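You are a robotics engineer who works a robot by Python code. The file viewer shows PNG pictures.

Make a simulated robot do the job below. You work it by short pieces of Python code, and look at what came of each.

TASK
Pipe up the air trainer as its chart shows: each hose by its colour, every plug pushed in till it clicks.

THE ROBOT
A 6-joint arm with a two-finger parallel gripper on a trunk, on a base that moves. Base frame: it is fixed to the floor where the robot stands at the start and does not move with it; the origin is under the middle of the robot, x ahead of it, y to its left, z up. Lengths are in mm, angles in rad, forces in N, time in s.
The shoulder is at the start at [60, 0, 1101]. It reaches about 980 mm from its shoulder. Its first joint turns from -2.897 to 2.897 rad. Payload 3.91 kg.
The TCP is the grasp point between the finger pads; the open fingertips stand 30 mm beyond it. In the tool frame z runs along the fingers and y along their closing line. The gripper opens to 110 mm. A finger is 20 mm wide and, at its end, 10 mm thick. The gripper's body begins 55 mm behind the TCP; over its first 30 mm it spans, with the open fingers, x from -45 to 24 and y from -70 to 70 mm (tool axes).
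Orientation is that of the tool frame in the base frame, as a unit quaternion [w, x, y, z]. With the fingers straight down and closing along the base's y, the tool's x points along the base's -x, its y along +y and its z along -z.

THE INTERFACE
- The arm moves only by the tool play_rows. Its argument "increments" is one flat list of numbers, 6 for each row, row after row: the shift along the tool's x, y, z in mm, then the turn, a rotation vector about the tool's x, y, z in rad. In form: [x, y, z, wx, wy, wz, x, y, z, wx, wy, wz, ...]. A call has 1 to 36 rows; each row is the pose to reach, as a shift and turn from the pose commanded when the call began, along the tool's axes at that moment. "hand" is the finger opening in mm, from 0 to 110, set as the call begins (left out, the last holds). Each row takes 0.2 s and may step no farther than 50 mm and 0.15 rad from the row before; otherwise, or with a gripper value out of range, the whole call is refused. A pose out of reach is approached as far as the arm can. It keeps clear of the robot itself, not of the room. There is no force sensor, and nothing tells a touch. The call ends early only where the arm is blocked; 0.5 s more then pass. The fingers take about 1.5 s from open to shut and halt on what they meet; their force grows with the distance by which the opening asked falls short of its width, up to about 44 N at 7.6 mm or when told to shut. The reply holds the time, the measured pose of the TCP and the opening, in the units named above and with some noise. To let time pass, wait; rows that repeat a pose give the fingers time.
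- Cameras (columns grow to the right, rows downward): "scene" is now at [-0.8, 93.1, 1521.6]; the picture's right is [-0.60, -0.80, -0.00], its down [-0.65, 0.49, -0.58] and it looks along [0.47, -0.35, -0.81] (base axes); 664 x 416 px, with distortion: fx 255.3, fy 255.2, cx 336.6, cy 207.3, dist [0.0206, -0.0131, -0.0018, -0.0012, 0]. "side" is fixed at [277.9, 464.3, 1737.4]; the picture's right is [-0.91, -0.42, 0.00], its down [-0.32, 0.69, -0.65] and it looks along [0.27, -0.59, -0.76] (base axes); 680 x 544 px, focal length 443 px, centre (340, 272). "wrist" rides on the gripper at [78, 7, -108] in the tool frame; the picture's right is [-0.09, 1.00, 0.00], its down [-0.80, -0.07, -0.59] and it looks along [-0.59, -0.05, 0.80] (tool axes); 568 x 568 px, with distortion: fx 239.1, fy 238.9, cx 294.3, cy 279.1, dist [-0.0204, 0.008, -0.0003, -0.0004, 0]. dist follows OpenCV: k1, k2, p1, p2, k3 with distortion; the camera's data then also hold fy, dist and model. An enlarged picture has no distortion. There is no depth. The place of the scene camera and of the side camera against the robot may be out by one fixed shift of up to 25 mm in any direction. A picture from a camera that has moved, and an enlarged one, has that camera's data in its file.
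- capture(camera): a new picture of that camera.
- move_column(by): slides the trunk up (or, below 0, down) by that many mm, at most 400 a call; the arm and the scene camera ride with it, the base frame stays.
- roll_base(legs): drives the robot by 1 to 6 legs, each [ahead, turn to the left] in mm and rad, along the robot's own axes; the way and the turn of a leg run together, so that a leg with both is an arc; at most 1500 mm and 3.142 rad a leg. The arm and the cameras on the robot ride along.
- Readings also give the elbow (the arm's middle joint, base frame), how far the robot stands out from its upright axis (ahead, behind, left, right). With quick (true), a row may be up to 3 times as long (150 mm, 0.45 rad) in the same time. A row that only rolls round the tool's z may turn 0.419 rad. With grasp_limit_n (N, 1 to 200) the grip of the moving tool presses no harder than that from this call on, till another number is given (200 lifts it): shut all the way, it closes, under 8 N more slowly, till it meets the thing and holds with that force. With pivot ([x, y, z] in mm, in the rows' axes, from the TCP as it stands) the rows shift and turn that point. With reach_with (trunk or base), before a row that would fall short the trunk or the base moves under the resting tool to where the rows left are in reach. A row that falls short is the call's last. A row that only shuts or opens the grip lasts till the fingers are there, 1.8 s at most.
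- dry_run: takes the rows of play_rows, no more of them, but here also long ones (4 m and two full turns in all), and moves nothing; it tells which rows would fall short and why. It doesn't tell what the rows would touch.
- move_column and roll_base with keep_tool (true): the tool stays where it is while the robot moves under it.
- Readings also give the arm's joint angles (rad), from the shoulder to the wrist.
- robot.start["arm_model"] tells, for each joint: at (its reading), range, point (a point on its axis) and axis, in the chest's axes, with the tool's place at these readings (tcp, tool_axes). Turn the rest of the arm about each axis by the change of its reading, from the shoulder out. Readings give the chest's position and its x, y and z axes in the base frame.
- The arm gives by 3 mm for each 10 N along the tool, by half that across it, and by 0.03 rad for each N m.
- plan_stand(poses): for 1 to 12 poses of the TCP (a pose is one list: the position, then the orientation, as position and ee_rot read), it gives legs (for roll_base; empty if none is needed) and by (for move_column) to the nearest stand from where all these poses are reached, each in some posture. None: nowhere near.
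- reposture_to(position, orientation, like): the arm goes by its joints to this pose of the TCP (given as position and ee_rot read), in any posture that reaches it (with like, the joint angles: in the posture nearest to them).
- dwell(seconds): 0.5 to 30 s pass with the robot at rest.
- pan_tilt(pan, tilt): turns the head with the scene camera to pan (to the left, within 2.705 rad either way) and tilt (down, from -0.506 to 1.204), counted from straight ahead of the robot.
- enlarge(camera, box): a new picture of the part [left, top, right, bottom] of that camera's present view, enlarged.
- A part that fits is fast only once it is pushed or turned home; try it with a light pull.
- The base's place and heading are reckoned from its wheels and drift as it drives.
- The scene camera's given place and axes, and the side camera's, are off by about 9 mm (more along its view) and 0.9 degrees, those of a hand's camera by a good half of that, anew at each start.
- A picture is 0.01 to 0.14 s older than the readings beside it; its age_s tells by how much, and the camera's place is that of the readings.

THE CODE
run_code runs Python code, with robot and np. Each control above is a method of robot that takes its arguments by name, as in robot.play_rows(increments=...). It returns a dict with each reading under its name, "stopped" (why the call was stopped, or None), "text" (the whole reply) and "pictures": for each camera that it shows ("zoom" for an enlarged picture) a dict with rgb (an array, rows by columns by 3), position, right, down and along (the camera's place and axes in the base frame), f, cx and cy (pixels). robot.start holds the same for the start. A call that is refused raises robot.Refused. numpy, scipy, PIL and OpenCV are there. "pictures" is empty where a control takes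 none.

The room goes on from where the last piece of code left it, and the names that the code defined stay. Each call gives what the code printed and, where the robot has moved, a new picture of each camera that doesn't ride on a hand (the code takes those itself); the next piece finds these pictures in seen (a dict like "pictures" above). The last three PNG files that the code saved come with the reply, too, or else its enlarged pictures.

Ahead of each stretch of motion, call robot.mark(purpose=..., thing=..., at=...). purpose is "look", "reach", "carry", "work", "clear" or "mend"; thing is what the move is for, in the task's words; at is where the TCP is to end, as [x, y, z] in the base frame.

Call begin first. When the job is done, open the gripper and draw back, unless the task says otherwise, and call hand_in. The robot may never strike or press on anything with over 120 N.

Request:
begin()

```text
The code runs in /workdir/runs/start0.
clock: 0.0
position: [-57.9, -422.8, 1167.8]
ee_rot: [0.001, 0.0, 1.0, -0.001]
grip_width: 109.8
joint angles: [1.845, 0.126, 0.0, 1.88, 0.0, 1.136, -1.845]
elbow: [36.6, -82.0, 1493.5]
trunk travel left (down, up): [-526.0, 84.0]
robot x, y, heading: [2.8, -5.1, 0.002]
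stands out: [260.0, 260.0, 263.0, 493.0]
chest position: [1.5, -0.0, 1101.2]
chest axes: [[1.0, 0.0, 0.0001], [0.0, 1.0, 0.0], [-0.0001, 0.0, 1.0]]
head pan, tilt: [-0.644, 0.948]
at 0 s; pictures: scene, side
```

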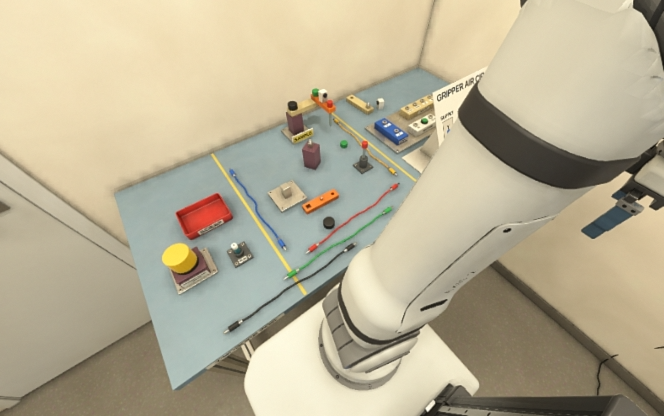

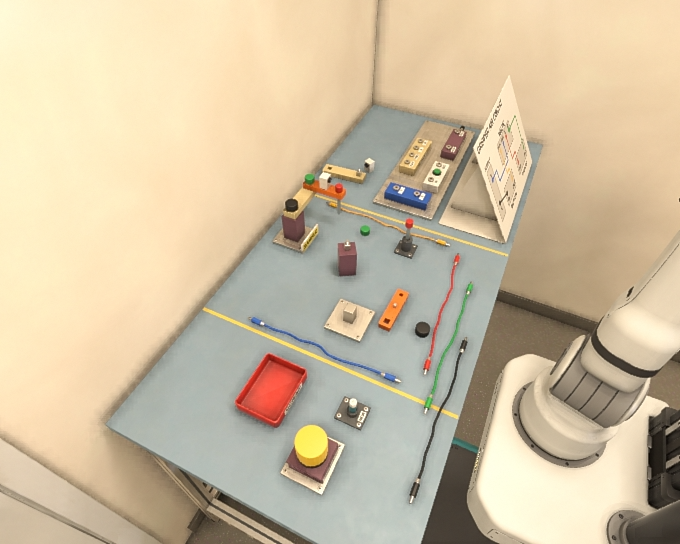

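```python
import json
print(robot.start.keys())
for k,v in robot.start.items():
    if k not in('pictures','text'): print(k, v)
for k,p in robot.start['pictures'].items():
    print(k,{a:(b if a!='rgb' else b.shape) for a,b in p.items()})
r=robot.enlarge(camera='side',box=[440,65,560,245])
r=robot.enlarge(camera='side',box=[365,110,485,230])
r=robot.enlarge(camera='scene',box=[350,55,500,175])
```

```text
dict_keys(['stopped', 'text', 'clock', 'position', 'ee_rot', 'grip_width', 'joint angles', 'elbow', 'trunk travel left (down, up)', 'robot x, y, heading', 'stands out', 'chest position', 'chest axes', 'head pan, tilt', 'pictures', 'arm_model'])
stopped None
clock 0.0
position [-57.9, -422.8, 1167.8]
ee_rot [0.001, 0.0, 1.0, -0.001]
grip_width 109.8
joint angles [1.845, 0.126, 0.0, 1.88, 0.0, 1.136, -1.845]
elbow [36.6, -82.0, 1493.5]
trunk travel left (down, up) [-526.0, 84.0]
robot x, y, heading [2.8, -5.1, 0.002]
stands out [260.0, 260.0, 263.0, 493.0]
chest position [1.5, -0.0, 1101.2]
chest axes [[1.0, 0.0, 0.0001], [0.0, 1.0, 0.0], [-0.0001, 0.0, 1.0]]
head pan, tilt [-0.644, 0.948]
arm_model {'at': [1.84429, 0.12549, 0.0, 1.87972, -0.00017, 1.13656, -1.84429], 'range': [[-2.86234, 2.86234], [-1.46608, 2.05949], [0.0, 0.0], [0.03491, 2.56563], [-2.86234, 2.86234], [-2.00713, 2.00713], [-3.00197, 3.00197]], 'point': [[60.1, 0.0, -159.9], [60.1, 0.0, 0.1], [56.1, -14.4, 119.2], [36.5, -84.3, 392.3], [3.2, -203.0, 376.7], [-58.5, -422.8, 270.9], [-58.5, -422.8, 200.9]], 'axis': [[-0.0001, 0.0, -1.0], [0.9628, -0.2701, -0.0001], [0.0, 0.0, 0.0], [0.9628, -0.2701, -0.0001], [-0.2451, -0.8734, -0.4208], [0.9628, -0.2701, -0.0002], [-0.0001, 0.0001, -1.0]], 'slides': [False, False, False, False, False, False, False], 'tcp': [-58.5, -422.8, 65.9], 'tool_axes': [[-1.0, 0.0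, 0.0001], [0.0, 1.0, 0.0001], [-0.0001, 0.0001, -1.0]]}
scene {'position': array([-8.0000e-01,  9.3100e+01,  1.5216e+03]), 'right': array([-6.002e-01, -7.998e-01, -1.000e-04]), 'down': array([-0.6494,  0.4874, -0.5836]), 'along': array([ 0.4669, -0.3503, -0.812 ]), 'f': 255.3, 'cx': 336.6, 'cy': 207.3, 'fy': 255.2, 'dist': array([ 0.0206, -0.0131, -0.0018, -0.0012,  0.    ]), 'model': 'radial', 'age_s': 0.036, 'rgb': (416, 664, 3)}
wrist {'position': array([-136.6, -415.5, 1273.9]), 'right': array([ 8.800e-02,  9.961e-01, -8.000e-04]), 'down': array([ 0.8005, -0.0702,  0.5952]), 'along': array([ 0.5928, -0.053 , -0.8036]), 'f': 239.1, 'cx': 294.3, 'cy': 279.1, 'fy': 238.9, 'dist': array([-0.0204,  0.008 , -0.0003, -0.0004,  0.    ]), 'model': 'radial', 'age_s': 0.051, 'rgb': (568, 568, 3)}
side {'position': array([ 277.9,  464.3, 1737.4]), 'right': array([-0.9078, -0.4195,  0.    ]), 'down': array([-0.3188,  0.6899, -0.6499]), 'along': array([ 0.2726, -0.5899, -0.76  ]), 'f': 442.6, 'cx': 340.0, 'cy': 272.0, 'age_s': 0.082, 'rgb': (544, 680, 3)}
at 0 s; pictures: 002_zoom.png, 003_zoom.png, 004_zoom.png
```

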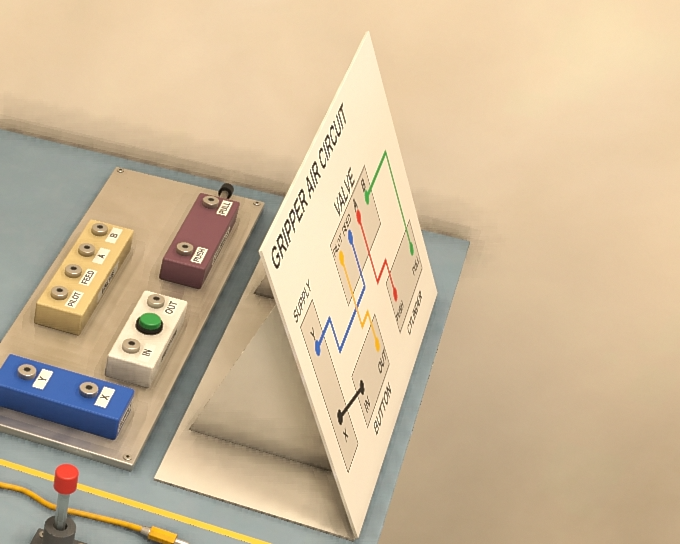

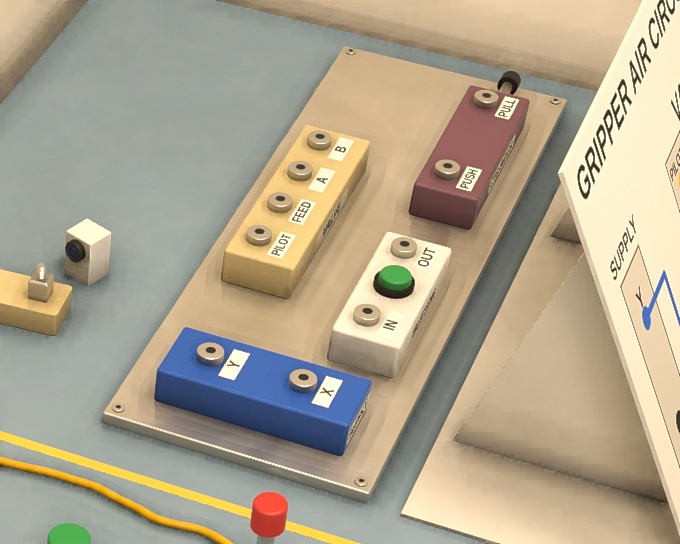

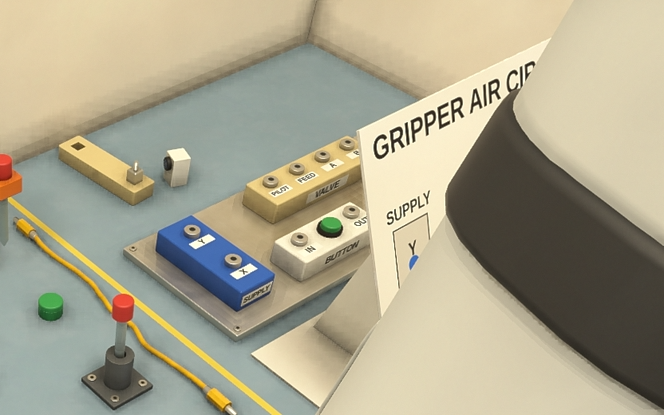

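```python
from PIL import Image
import cv2
def save(p,name,scale=1):
    im=Image.fromarray(np.asarray(p['rgb']).astype('uint8')) if isinstance(p,dict) else Image.fromarray(p)
    if scale!=1: im=im.resize((int(im.width*scale),int(im.height*scale)),Image.LANCZOS)
    im.save(name)
r=robot.enlarge(camera='side',box=[470,110,540,230]); save(r['pictures']['zoom'],'a.png',1.5)
r=robot.capture(camera='wrist'); save(r['pictures']['wrist'],'b.png',1.5)
r=robot.enlarge(camera='side',box=[230,180,510,520]); save(r['pictures']['zoom'],'c.png',1.7)
print(r['text'])
print(r['pictures']['zoom'].keys())
```

```text
1.60 times; it has an f, cx and cy of its own
dict_keys(['position', 'right', 'down', 'along', 'f', 'cx', 'cy', 'age_s', 'rgb'])
at 0 s; pictures: a.png, b.png, c.png
```

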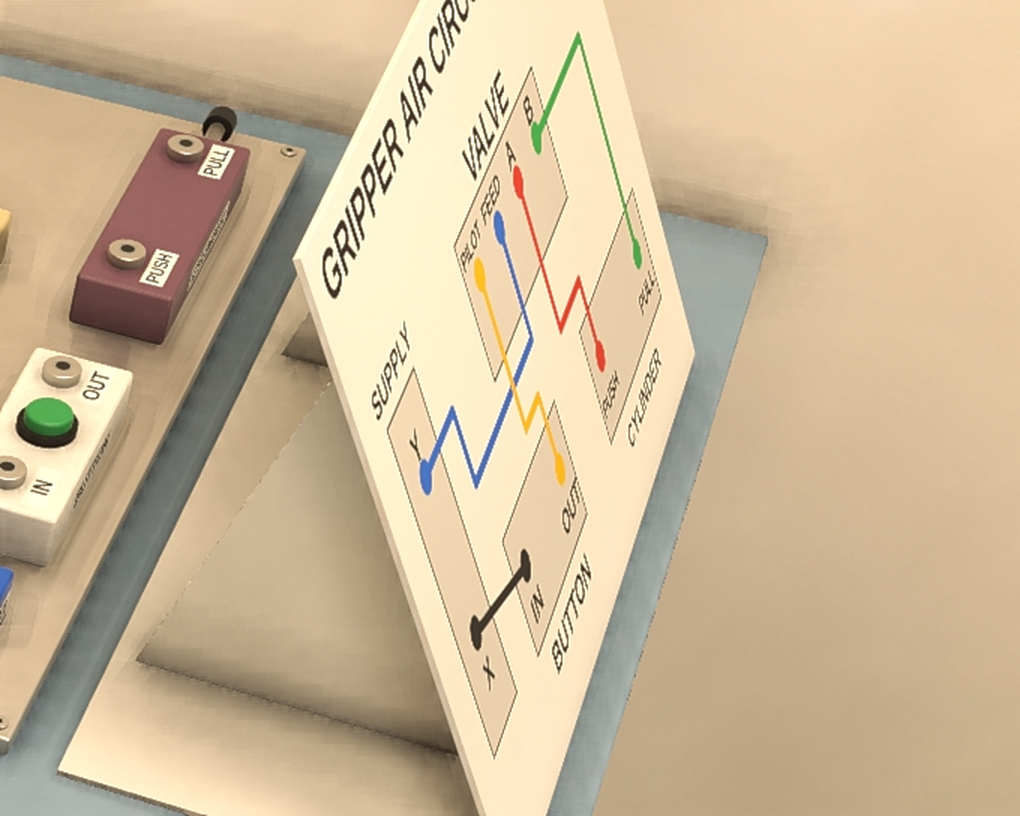

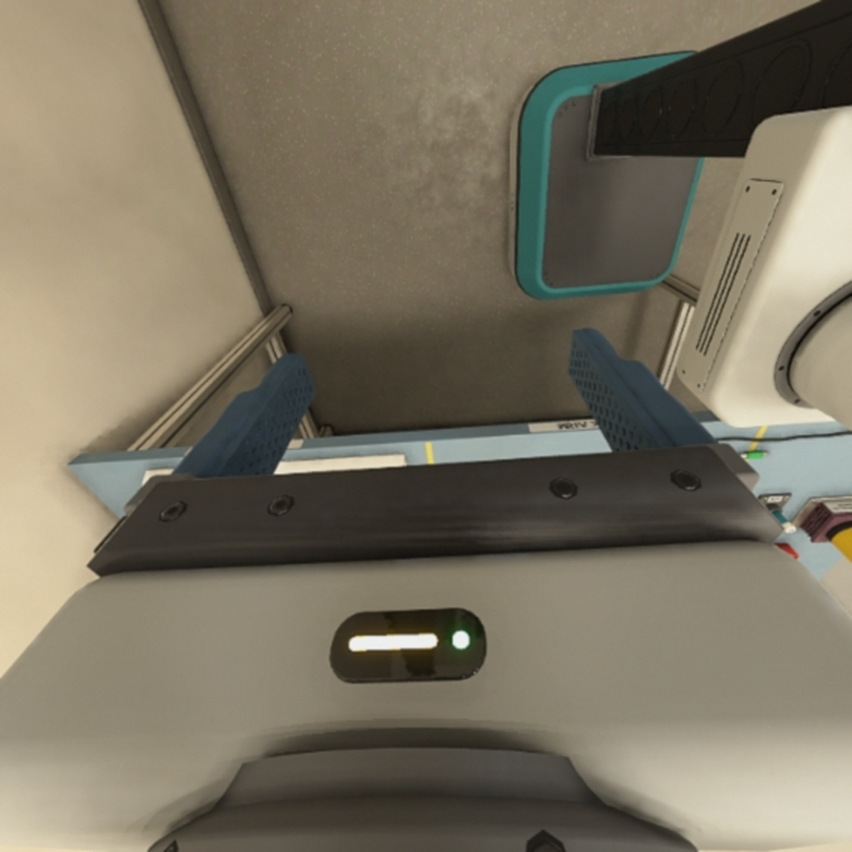

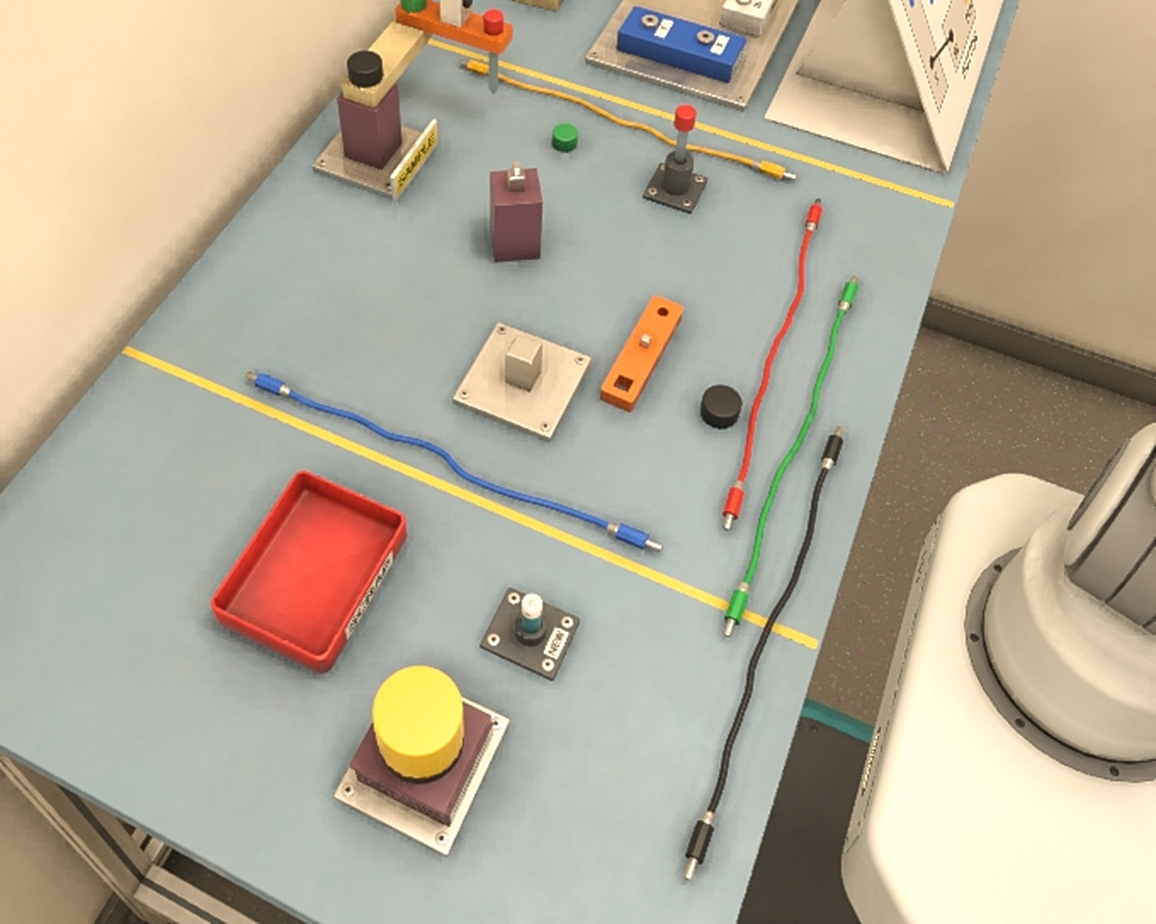

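```python
from scipy.spatial.transform import Rotation as Rot
from scipy.optimize import least_squares
np.set_printoptions(precision=2,suppress=True,linewidth=150)
def Kof(p): return np.array([[p['f'],0,p['cx']],[0,p.get('fy',p['f']),p['cy']],[0,0,1.]])
def Rof(p):
    R=np.array([p['right'],p['down'],p['along']],float).T
    U,S,Vt=np.linalg.svd(R); return U@Vt
def nrm(p,uv):
    uv=np.array(uv,float).reshape(-1,1,2)
    d=p.get('dist',None)
    x=cv2.undistortPoints(uv,Kof(p),None if d is None else np.array(d,float)).reshape(-1,2)
    return x
def ray(p,uv):
    x=nrm(p,uv)[0]; d=Rof(p)@np.array([x[0],x[1],1.]); return np.array(p['position'],float),d/np.linalg.norm(d)
def proj(p,X):
    X=np.array(X,float).reshape(-1,3); c=(X-p['position'])@Rof(p)
    d=p.get('dist',None)
    uv,_=cv2.projectPoints(c,np.zeros(3),np.zeros(3),Kof(p),None if d is None else np.array(d,float))
    return uv.reshape(-1,2)
def tri(rays):
    A=np.zeros((3,3));b=np.zeros(3)
    for o,d in rays:
        M=np.eye(3)-np.outer(d,d);A+=M;b+=M@o
    X=np.linalg.solve(A,b)
    return X,[float(np.linalg.norm(np.cross(X-o,d))) for o,d in rays]
def onz(r,z):
    o,d=r; return o+d*(z-o[2])/d[2]
S0=robot.start['pictures']['side'];C0=robot.start['pictures']['scene']
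pairs={'redA':((457,259),(394,187)),'redB':((427,366),(313,247)),'greenA':((470,288),(386,211)),'greenB':((429,403),(291,274)),
'blackA':((463,345),(350,246)),'blackB':((415,490),(234,326)),'blueA':((257,321),(234,174)),'blueB':((391,378),(282,244)),'yelB':((441,242),(392,171)),'corner':((107,425),(115,192)),'farcorner':((373,104),(419,67)),'tape':((204,309),(212,154))}
for k,(a,b) in pairs.items():
    print(k,*tri([ray(S0,a),ray(C0,b)]))
z1=robot.enlarge(camera='side',box=[365,110,485,230])['pictures']['zoom']
z2=robot.enlarge(camera='scene',box=[350,55,500,175])['pictures']['zoom']
for k,(a,b) in {'Y':((210,352),(192,230)),'X':((302,379),(233,259)),'IN':((366,313),(299,238)),'OUT':((403,246),(351,210)),'PILOT':((259,234),(270,180)),'FEED':((280,201),(297,168)),'A':((300,169),(323,156)),'B':((319,139),(347,144))}.items():
    print(k,*tri([ray(z1,a),ray(z2,b)]))
```

```text
redA [ 329.03 -395.42  858.58] [3.380233659226362, 3.3802336592263544]
redB [305.35 -51.5  860.97] [2.7352060026420126, 2.735206002642021]
greenA [ 272.27 -305.27  862.99] [1.2662728208655791, 1.2662728208653171]
greenB [273.06  37.84 870.97] [1.4402259846231917, 1.4402259846231422]
blackA [ 246.37 -140.12  856.38] [2.2462812756974704, 2.246281275697455]
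blackB [245.19 208.6  871.16] [2.7615530288446504, 2.761553028844624]
blueA [704.47   9.22 865.68] [0.6152339835914598, 0.6152339835913709]
blueB [365.57  13.59 866.27] [0.7349479118152508, 0.734947911815119]
yelB [ 386.47 -441.13  858.07] [4.302062030585651, 4.302062030585437]
corner [838.01 348.56 879.34] [2.530618055143267, 2.5306180551432194]
farcorner [  845.3  -1077.71   850.  ] [7.752493878495897, 7.75249387849551]
tape [837.14  34.11 871.3 ] [1.2102015277615237, 1.2102015277614353]
Y [ 566.63 -562.9   901.76] [6.051753240460194, 6.05175324046039]
X [ 503.54 -564.73  900.02] [6.45926735081443, 6.459267350814339]
IN [ 486.25 -649.76  899.47] [6.679983335506807, 6.679983335506939]
OUT [ 484.88 -732.89  900.55] [7.523442248336572, 7.523442248336735]
PILOT [ 579.59 -699.01  903.35] [6.8589153706676145, 6.858915370667568]
FEED [ 579.63 -745.66  901.19] [6.8163231966793, 6.816323196679736]
A [ 579.72 -791.88  899.61] [6.842951121679105, 6.842951121679302]
B [ 578.84 -833.63  900.47] [7.029941435146441, 7.029941435146169]
at 0 s; pictures: 008_zoom.png, 009_zoom.png
```

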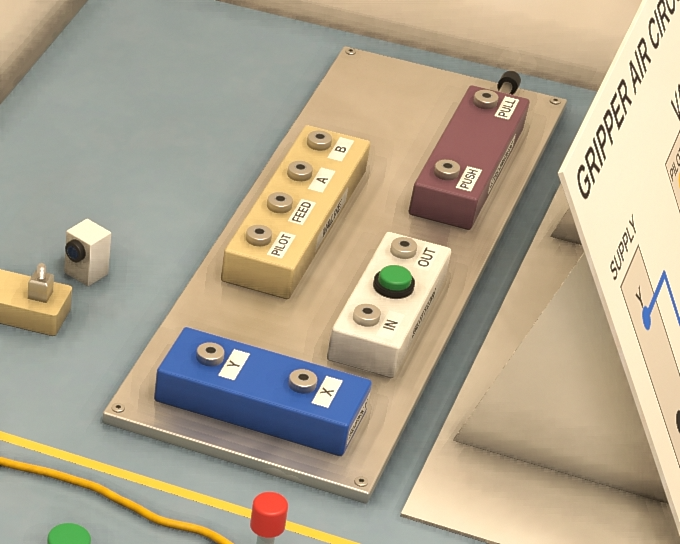

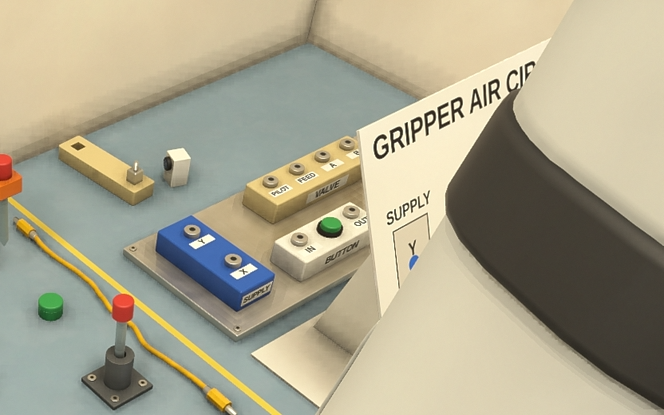

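```python
def zoom(cam,box): return robot.enlarge(camera=cam,box=[float(b) for b in box])['pictures']['zoom']
def zc(cam,u,v,w):
    H,W={'side':(544,680),'scene':(416,664),'wrist':(568,568)}[cam]
    h=w*H/W
    l=min(max(u-w/2,0),W-w);t=min(max(v-h/2,0),H-h)
    return zoom(cam,[l,t,l+w,t+h])
za=zc('side',415,395,113); save(za,'a.png',1.5)
zb=zc('side',420,245,113); save(zb,'b.png',1.5)
zd=zc('side',325,205,113); save(zd,'c.png',1.5)
```

```text
at 0 s; pictures: a.png, b.png, c.png
```

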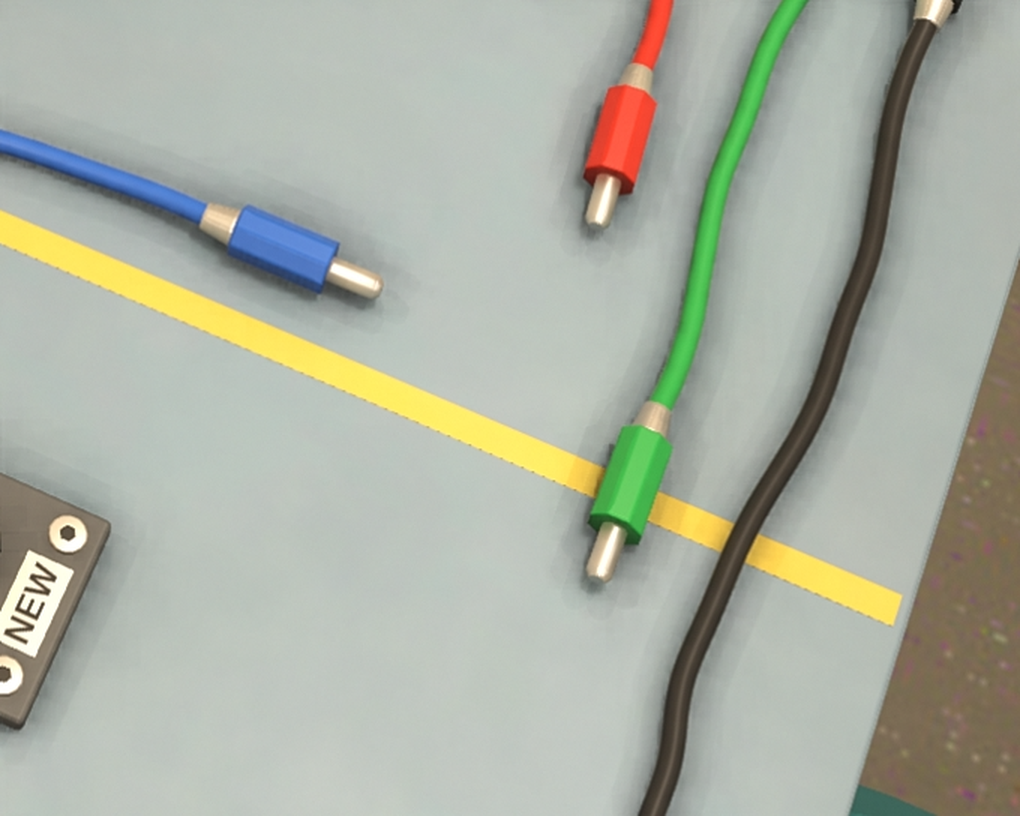

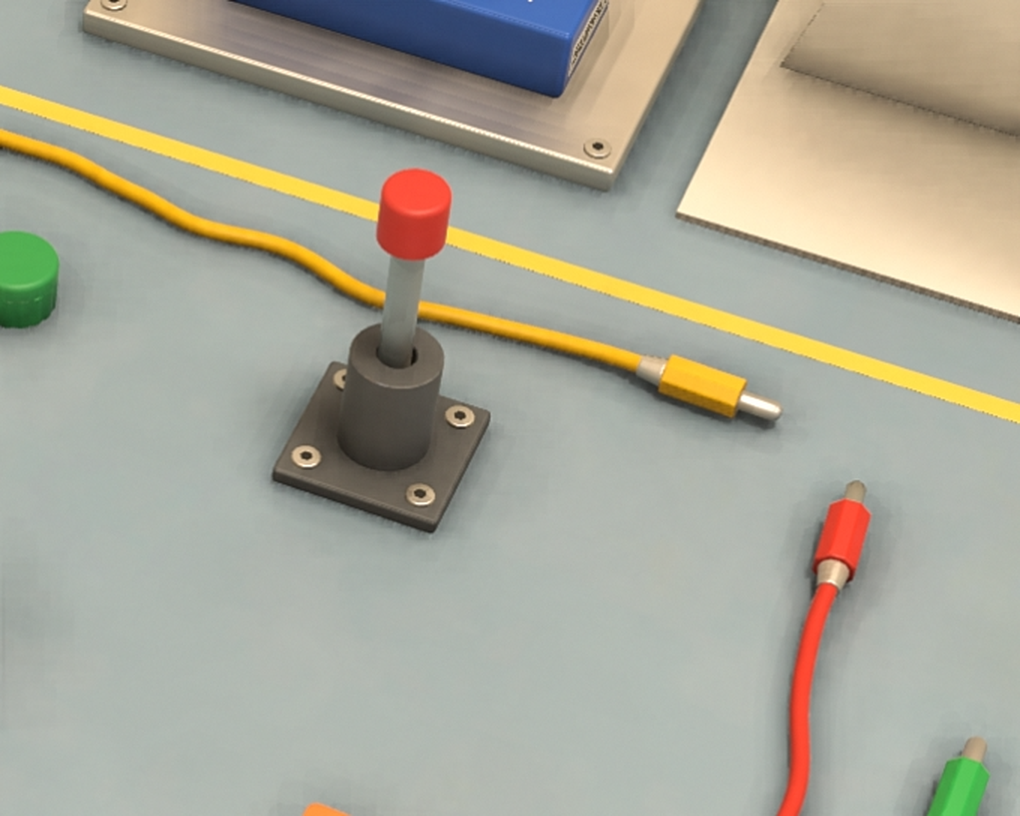

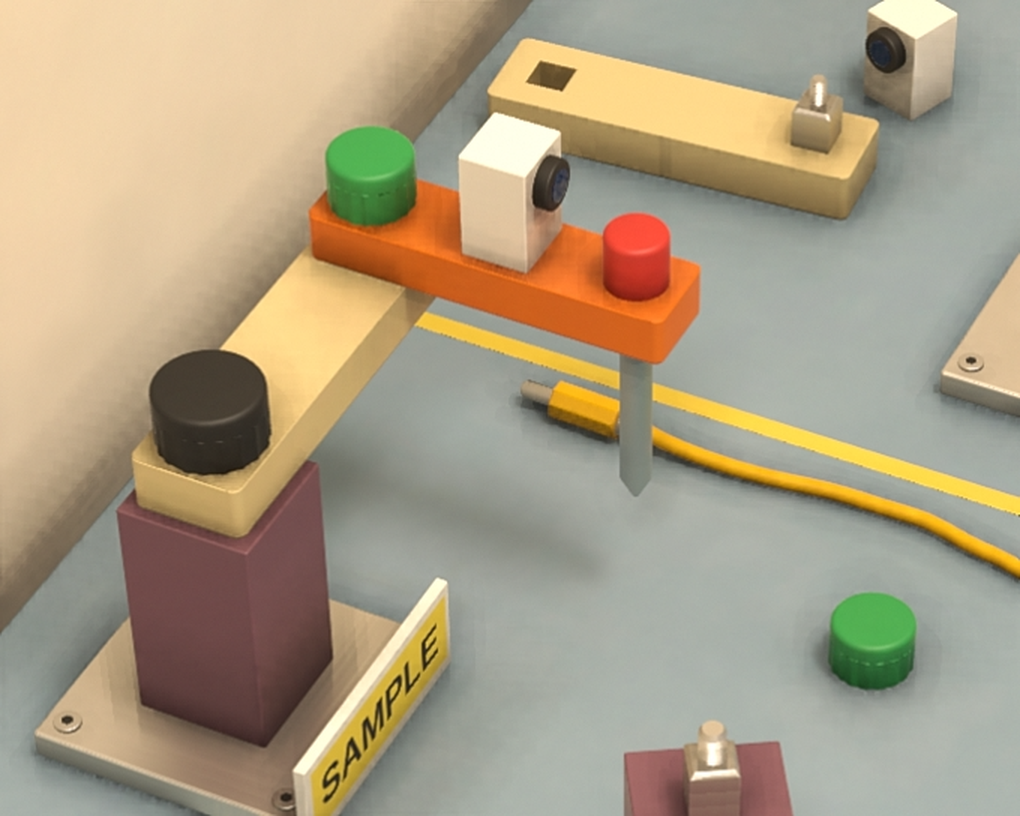

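```python
ze=zc('scene',370,165,110); save(ze,'a.png',1.5)
zf=zc('scene',325,112,110); save(zf,'b.png',1.5)
zg=zoom('wrist',[300,20,568,330]); save(zg,'c.png',1.5)
```

```text
at 0 s; pictures: a.png, b.png, c.png
```

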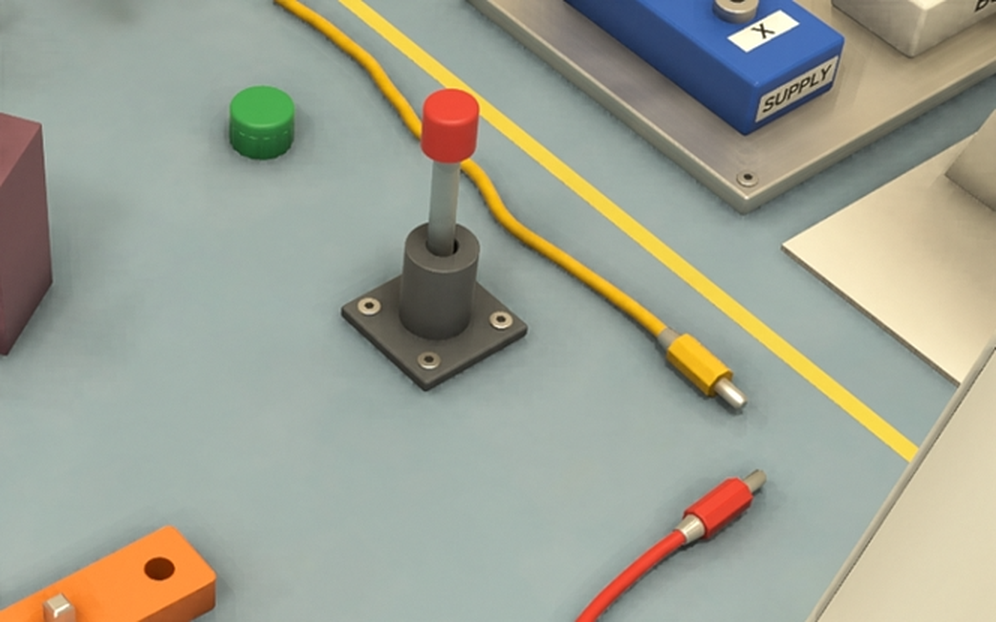

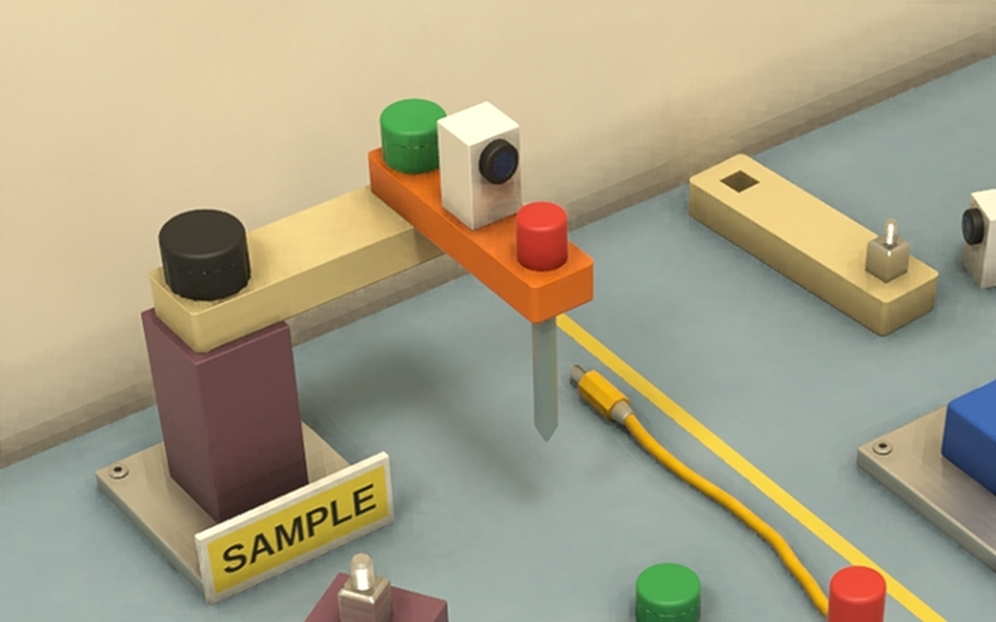

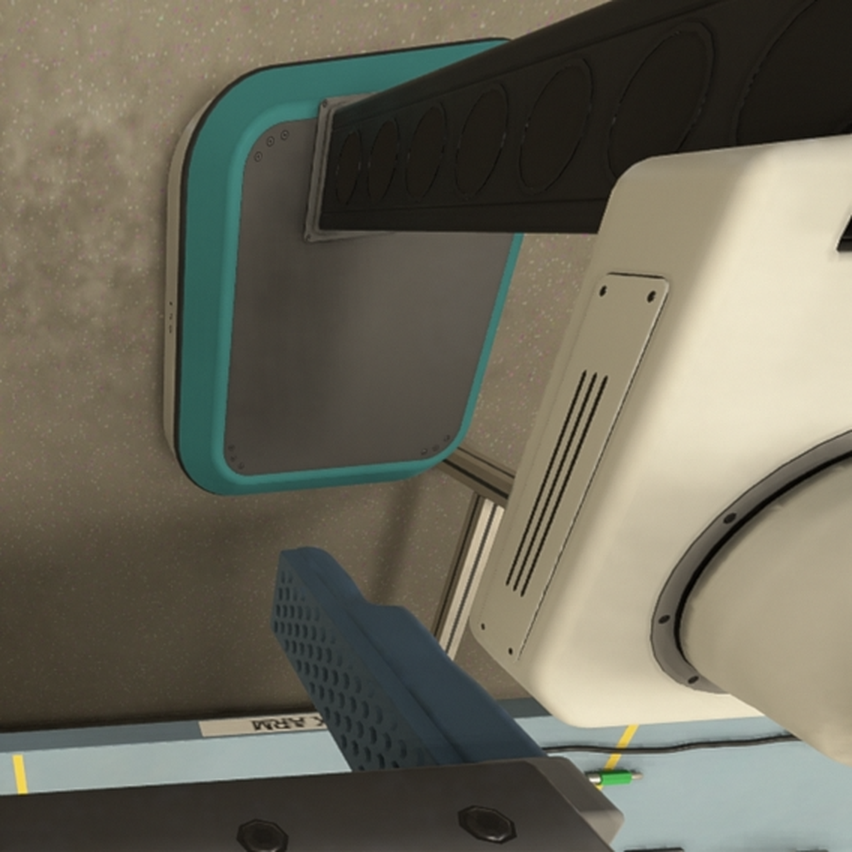

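```python
zh=zoom('side',[400,330,680,544]); save(zh,'a.png',1.5)
zi=zoom('scene',[150,200,500,416]); save(zi,'b.png',1.5)
zj=zoom('scene',[90,40,490,300]); save(zj,'c.png',1.8)
W0=robot.start['pictures']['wrist']
```

```text
at 0 s; pictures: a.png, b.png, c.png
```

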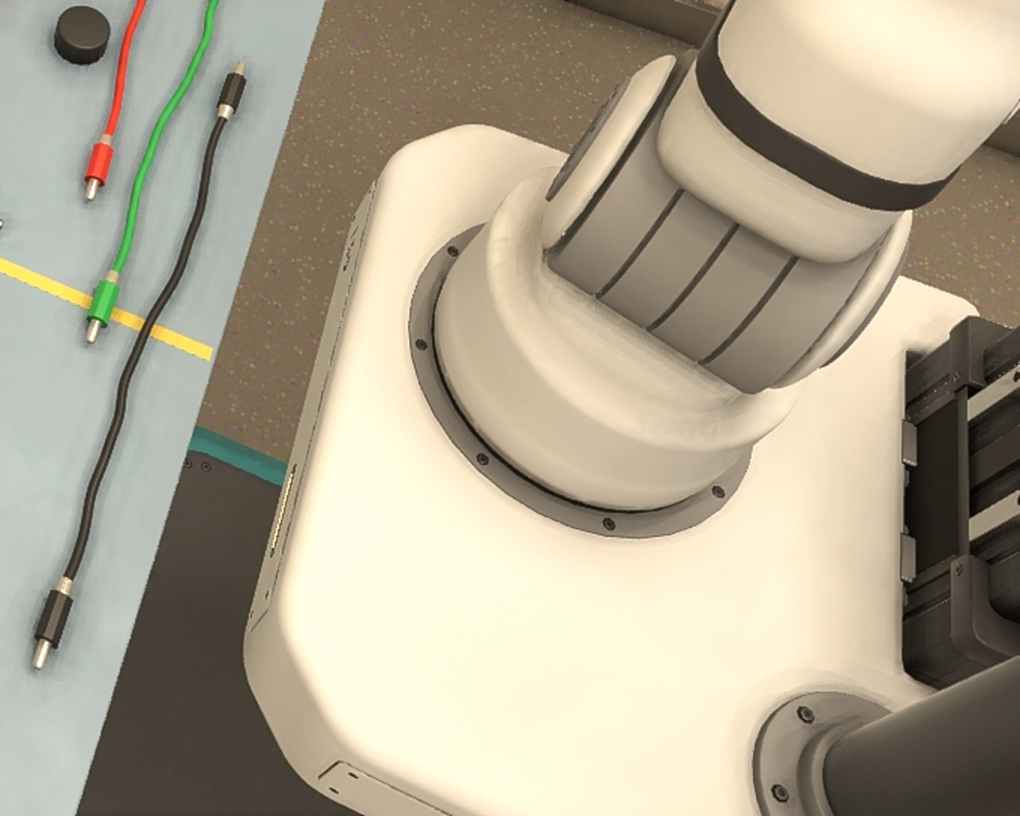

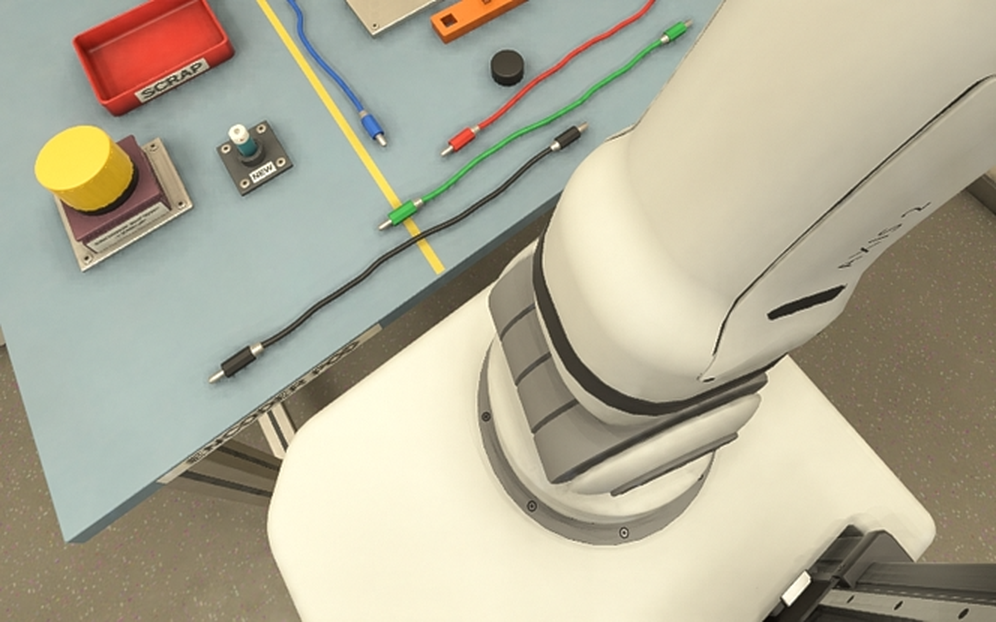

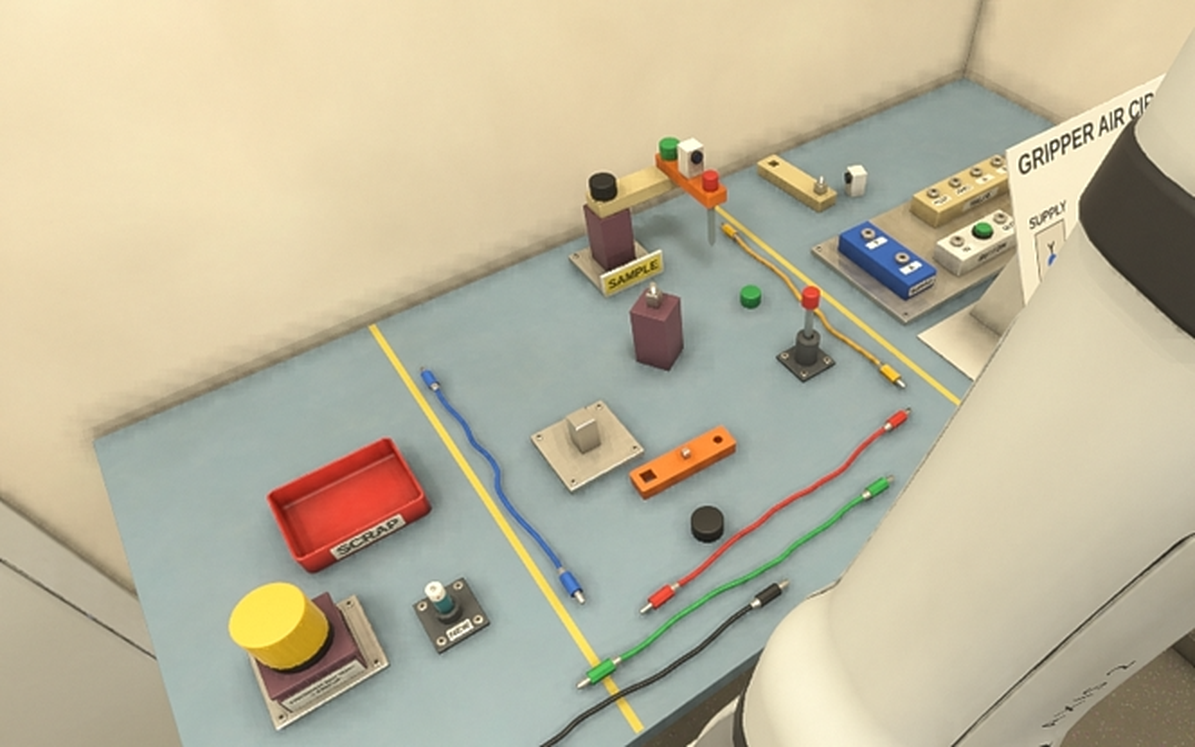

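```python
def ob(p,s,u,v): return (p,(u/s,v/s))
OBS={
'tape1':[ob(za,1.5,897,609),ob(zi,1.5,441,271),ob(zg,1.5,633,725)],
'gBtip':[ob(za,1.5,598,578),ob(zi,1.5,380,228),ob(zg,1.5,641,776)],
'rBtip':[ob(za,1.5,597,226),ob(zi,1.5,444,154)],
'bBtip':[ob(za,1.5,380,290),ob(zi,1.5,384,144)],
'new':[ob(za,1.5,68,533),ob(zi,1.5,281,161)],
'kBtip':[ob(zh,1.5,39,667),ob(zi,1.5,210,381)],
'kAtip':[ob(zh,1.5,241,64),ob(zi,1.5,586,125)],
'j1':[ob(zb,1.5,305,457),ob(ze,1.5,369,306)],'j2':[ob(zb,1.5,420,494),ob(ze,1.5,429,360)],'j3':[ob(zb,1.5,459,416),ob(ze,1.5,501,320)],
'ts1':[ob(zb,1.5,597,147),ob(ze,1.5,747,178)],
'jtop':[ob(zb,1.5,415,197),ob(ze,1.5,450,108)],
'gcap':[ob(zd,1.5,872,620),ob(ze,1.5,262,107)],
'yBtip':[ob(zb,1.5,780,413),ob(ze,1.5,744,405)],
'rAtip':[ob(zb,1.5,856,484),ob(ze,1.5,763,474)],
'gAtip':[ob(zb,1.5,977,740),ob(zi,1.5,690,22)],
'chartb':[ob(zb,1.5,677,213),ob(ze,1.5,782,247)],
'ss':[ob(zd,1.5,67,720),ob(zf,1.5,118,470)],
'ts2':[ob(zd,1.5,970,361),ob(zf,1.5,882,447)],
'sblack':[ob(zd,1.5,208,388),ob(zf,1.5,203,235)],
'sgreen':[ob(zd,1.5,370,155),ob(zf,1.5,413,119)],
'sred':[ob(zd,1.5,636,236),ob(zf,1.5,541,219)],
'swhite':[ob(zd,1.5,510,140),ob(zf,1.5,478,122)],
'needle':[ob(zd,1.5,636,495),ob(zf,1.5,546,441)],
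'tanhole':[ob(zd,1.5,551,75),ob(zf,1.5,740,181)],
'tanpin':[ob(zd,1.5,819,78),ob(zf,1.5,890,222)],
'purple':[ob(zd,1.5,712,728),ob(zf,1.5,361,559)],
'yAtip':[ob(zd,1.5,523,388),ob(zf,1.5,573,369)],
'charttop':[ob(z1,1,561,172),ob(z2,1,358,130)],
'cube':[ob(z1,1,88,232),ob(z2,1,177,154)],
'cornerBL':[ob(S0,1,106.5,425.5),ob(zj,1.8,93,438)],
'cornerBR':[ob(S0,1,373,104),ob(zj,1.8,963,77)],
'tape1b':[ob(S0,1,204,309.5),ob(zj,1.8,372,326)],
'cornerFR':[ob(S0,1,543,144),ob(W0,1.5,68,462)],
'tape2':[ob(S0,1,507.5,254.5),ob(zg,1.5,17,755)],
}
for k,(a,b) in {'Y':((210,352),(192,230)),'X':((302,379),(233,259)),'IN':((366,313),(299,238)),'OUT':((403,246),(351,210)),'PILOT':((259,234),(270,180)),'FEED':((280,201),(297,168)),'A':((300,169),(323,156)),'B':((319,139),(347,144))}.items():
    OBS[k]=[(z1,a),(z2,b)]
def camid(p):
    P=np.array(p['position'])
    return 0 if P[2]>1700 else (1 if P[2]>1500 else 2)
def adj(p,c):
    q=dict(p);R=Rot.from_rotvec(c[3:]).as_matrix()@Rof(p)
    q['position']=np.array(p['position'])+c[:3];q['right'],q['down'],q['along']=R.T;return q
names=list(OBS)
X0=np.array([tri([ray(*o) for o in OBS[n]])[0] for n in names])
tab=['tape1','cornerBL','cornerBR','tape1b','cornerFR','tape2']
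tips=[n for n in names if n.endswith('tip')]
ports=['Y','X','IN','OUT','PILOT','FEED','A','B']
pre=[(i,camid(p),np.array(p['position']),Rof(p),nrm(p,uv)[0],p['f']) for i,n in enumerate(names) for p,uv in OBS[n]]
def res(x):
    c=x[:18].reshape(3,6);sh=x[18:21];zt,zp=x[21:23];X=x[23:].reshape(-1,3);r=[]
    Rs=[Rot.from_rotvec(cc[3:]).as_matrix() for cc in c]
    for i,ci,P,R,xy,f in pre:
        v=(X[i]-P-c[ci,:3]-(sh if ci<2 else 0))@(Rs[ci]@R)
        r+=list((v[:2]/v[2]-xy)*f/1.0)
    for ci in range(3):
        s=1 if ci<2 else .6
        r+=list(c[ci,:3]/(5*s))+list(c[ci,3:]/(0.009*s))
    r+=list(sh/12)
    r+=[(X[names.index(n),2]-zt)/.5 for n in tab]+[(X[names.index(n),2]-zt-6)/1 for n in tips]+[(X[names.index(n),2]-zp)/.5 for n in ports]
    return np.array(r)
sol=least_squares(res,np.r_[np.zeros(21),860,900,X0.ravel()],x_scale='jac',loss='soft_l1')
x=sol.x;print(sol.cost,x[:18].reshape(3,6)*[1,1,1,57.3,57.3,57.3],x[18:23])
M={n:X for n,X in zip(names,x[23:].reshape(-1,3))}
for n in names: print(n,M[n])
cs=x[:6].copy();cs[:3]+=x[18:21];cc=x[6:12].copy();cc[:3]+=x[18:21];ZT=x[21]
for uv in [(420,344),(482,459),(609,523),(718,492),(452,251)]: print('ring side',onz(ray(adj(zh,cs),np.array(uv)/1.5),945))
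for uv in [(486,416),(532,506),(624,533)]: print('ring scene',onz(ray(adj(zi,cc),np.array(uv)/1.5),945))
print('PUSH',onz(ray(adj(z1,cs),(447,168)),x[22]),'PULL',onz(ray(adj(z1,cs),(486,97)),x[22]))
print('FL corner',onz(ray(adj(zi,cc),np.array((65,541))/1.5),ZT))
for uv in [(390,160),(470,125),(290,620),(345,740),(970,305)]: print('chest',onz(ray(adj(zh,cs),np.array(uv)/1.5),938))
```

```text
18.66432967105073 [[ -0.61  -0.     3.44  -0.39   0.55   0.04]
 [  2.28  -0.75 -10.79  -0.19  -0.17   0.03]
 [ -0.54   0.27   0.63  -0.03   0.02   0.01]] [ 11.93  -4.59 -17.03 859.98 902.82]
tape1 [215.64  30.12 859.92]
gBtip [278.25  54.68 866.14]
rBtip [304.98 -28.3  865.66]
bBtip [345.97   9.51 866.14]
new [389.12  95.34 866.64]
kBtip [250.71 221.98 866.07]
kAtip [ 247.85 -157.44  866.03]
j1 [ 483.51 -347.77  866.14]
j2 [ 447.62 -347.36  866.91]
j3 [ 447.56 -383.13  866.44]
ts1 [ 445.03 -509.82  871.51]
jtop [ 468.05 -363.54  963.72]
gcap [ 590.33 -378.83  875.71]
yBtip [ 361.01 -426.22  866.02]
rAtip [ 332.73 -407.64  865.94]
gAtip [ 276.49 -325.8   866.12]
chartb [ 414.6  -501.29  862.43]
ss [ 793.81 -240.52  870.07]
ts2 [ 610.44 -510.7   870.67]
sblack [ 757.66 -278.92  983.18]
sgreen [ 756.34 -376.6   997.32]
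sred [ 670.12 -376.38  997.24]
swhite [ 710.43 -376.86 1017.3 ]
needle [ 668.57 -375.3   899.33]
tanhole [ 797.45 -582.56  877.33]
tanpin [ 699.16 -588.17  903.25]
purple [ 580.99 -233.46  965.52]
yAtip [ 739.27 -440.61  865.94]
charttop [ 376.51 -502.65 1121.16]
cube [ 687.83 -643.4   898.2 ]
cornerBL [841.84 340.79 860.02]
cornerBR [  832.98 -1038.42   859.98]
tape1b [836.17  27.79 859.97]
cornerFR [  203.24 -1047.2    859.98]
tape2 [ 211.98 -467.12  859.95]
Y [ 564.82 -551.12  902.8 ]
X [ 502.42 -551.15  902.8 ]
IN [ 485.72 -633.92  902.83]
OUT [ 485.04 -716.4   902.86]
PILOT [ 578.72 -686.37  902.88]
FEED [ 578.06 -729.72  902.81]
A [ 577.67 -773.16  902.77]
B [ 577.37 -815.28  902.8 ]
ring side [128.97  22.61 945.  ]
ring side [ 91.45  67.77 945.  ]
ring side [ 32.69  72.79 945.  ]
ring side [-12.66  36.04 945.  ]
ring side [123.07 -35.5  945.  ]
ring scene [ 89.54  66.34 945.  ]
ring scene [ 30.99  71.93 945.  ]
ring scene [-14.15  34.89 945.  ]
PUSH [ 483.21 -820.34  902.82] PULL [ 482.29 -923.19  902.82]
FL corner [215.57 346.6  859.98]
chest [161.78 -80.25 938.  ]
chest [ 125.55 -121.42  938.  ]
chest [157.15 175.16 938.  ]
chest [124.23 212.97 938.  ]
chest [-126.96 -123.62  938.  ]
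at 0 s; pictures: none, as the robot has not moved
```

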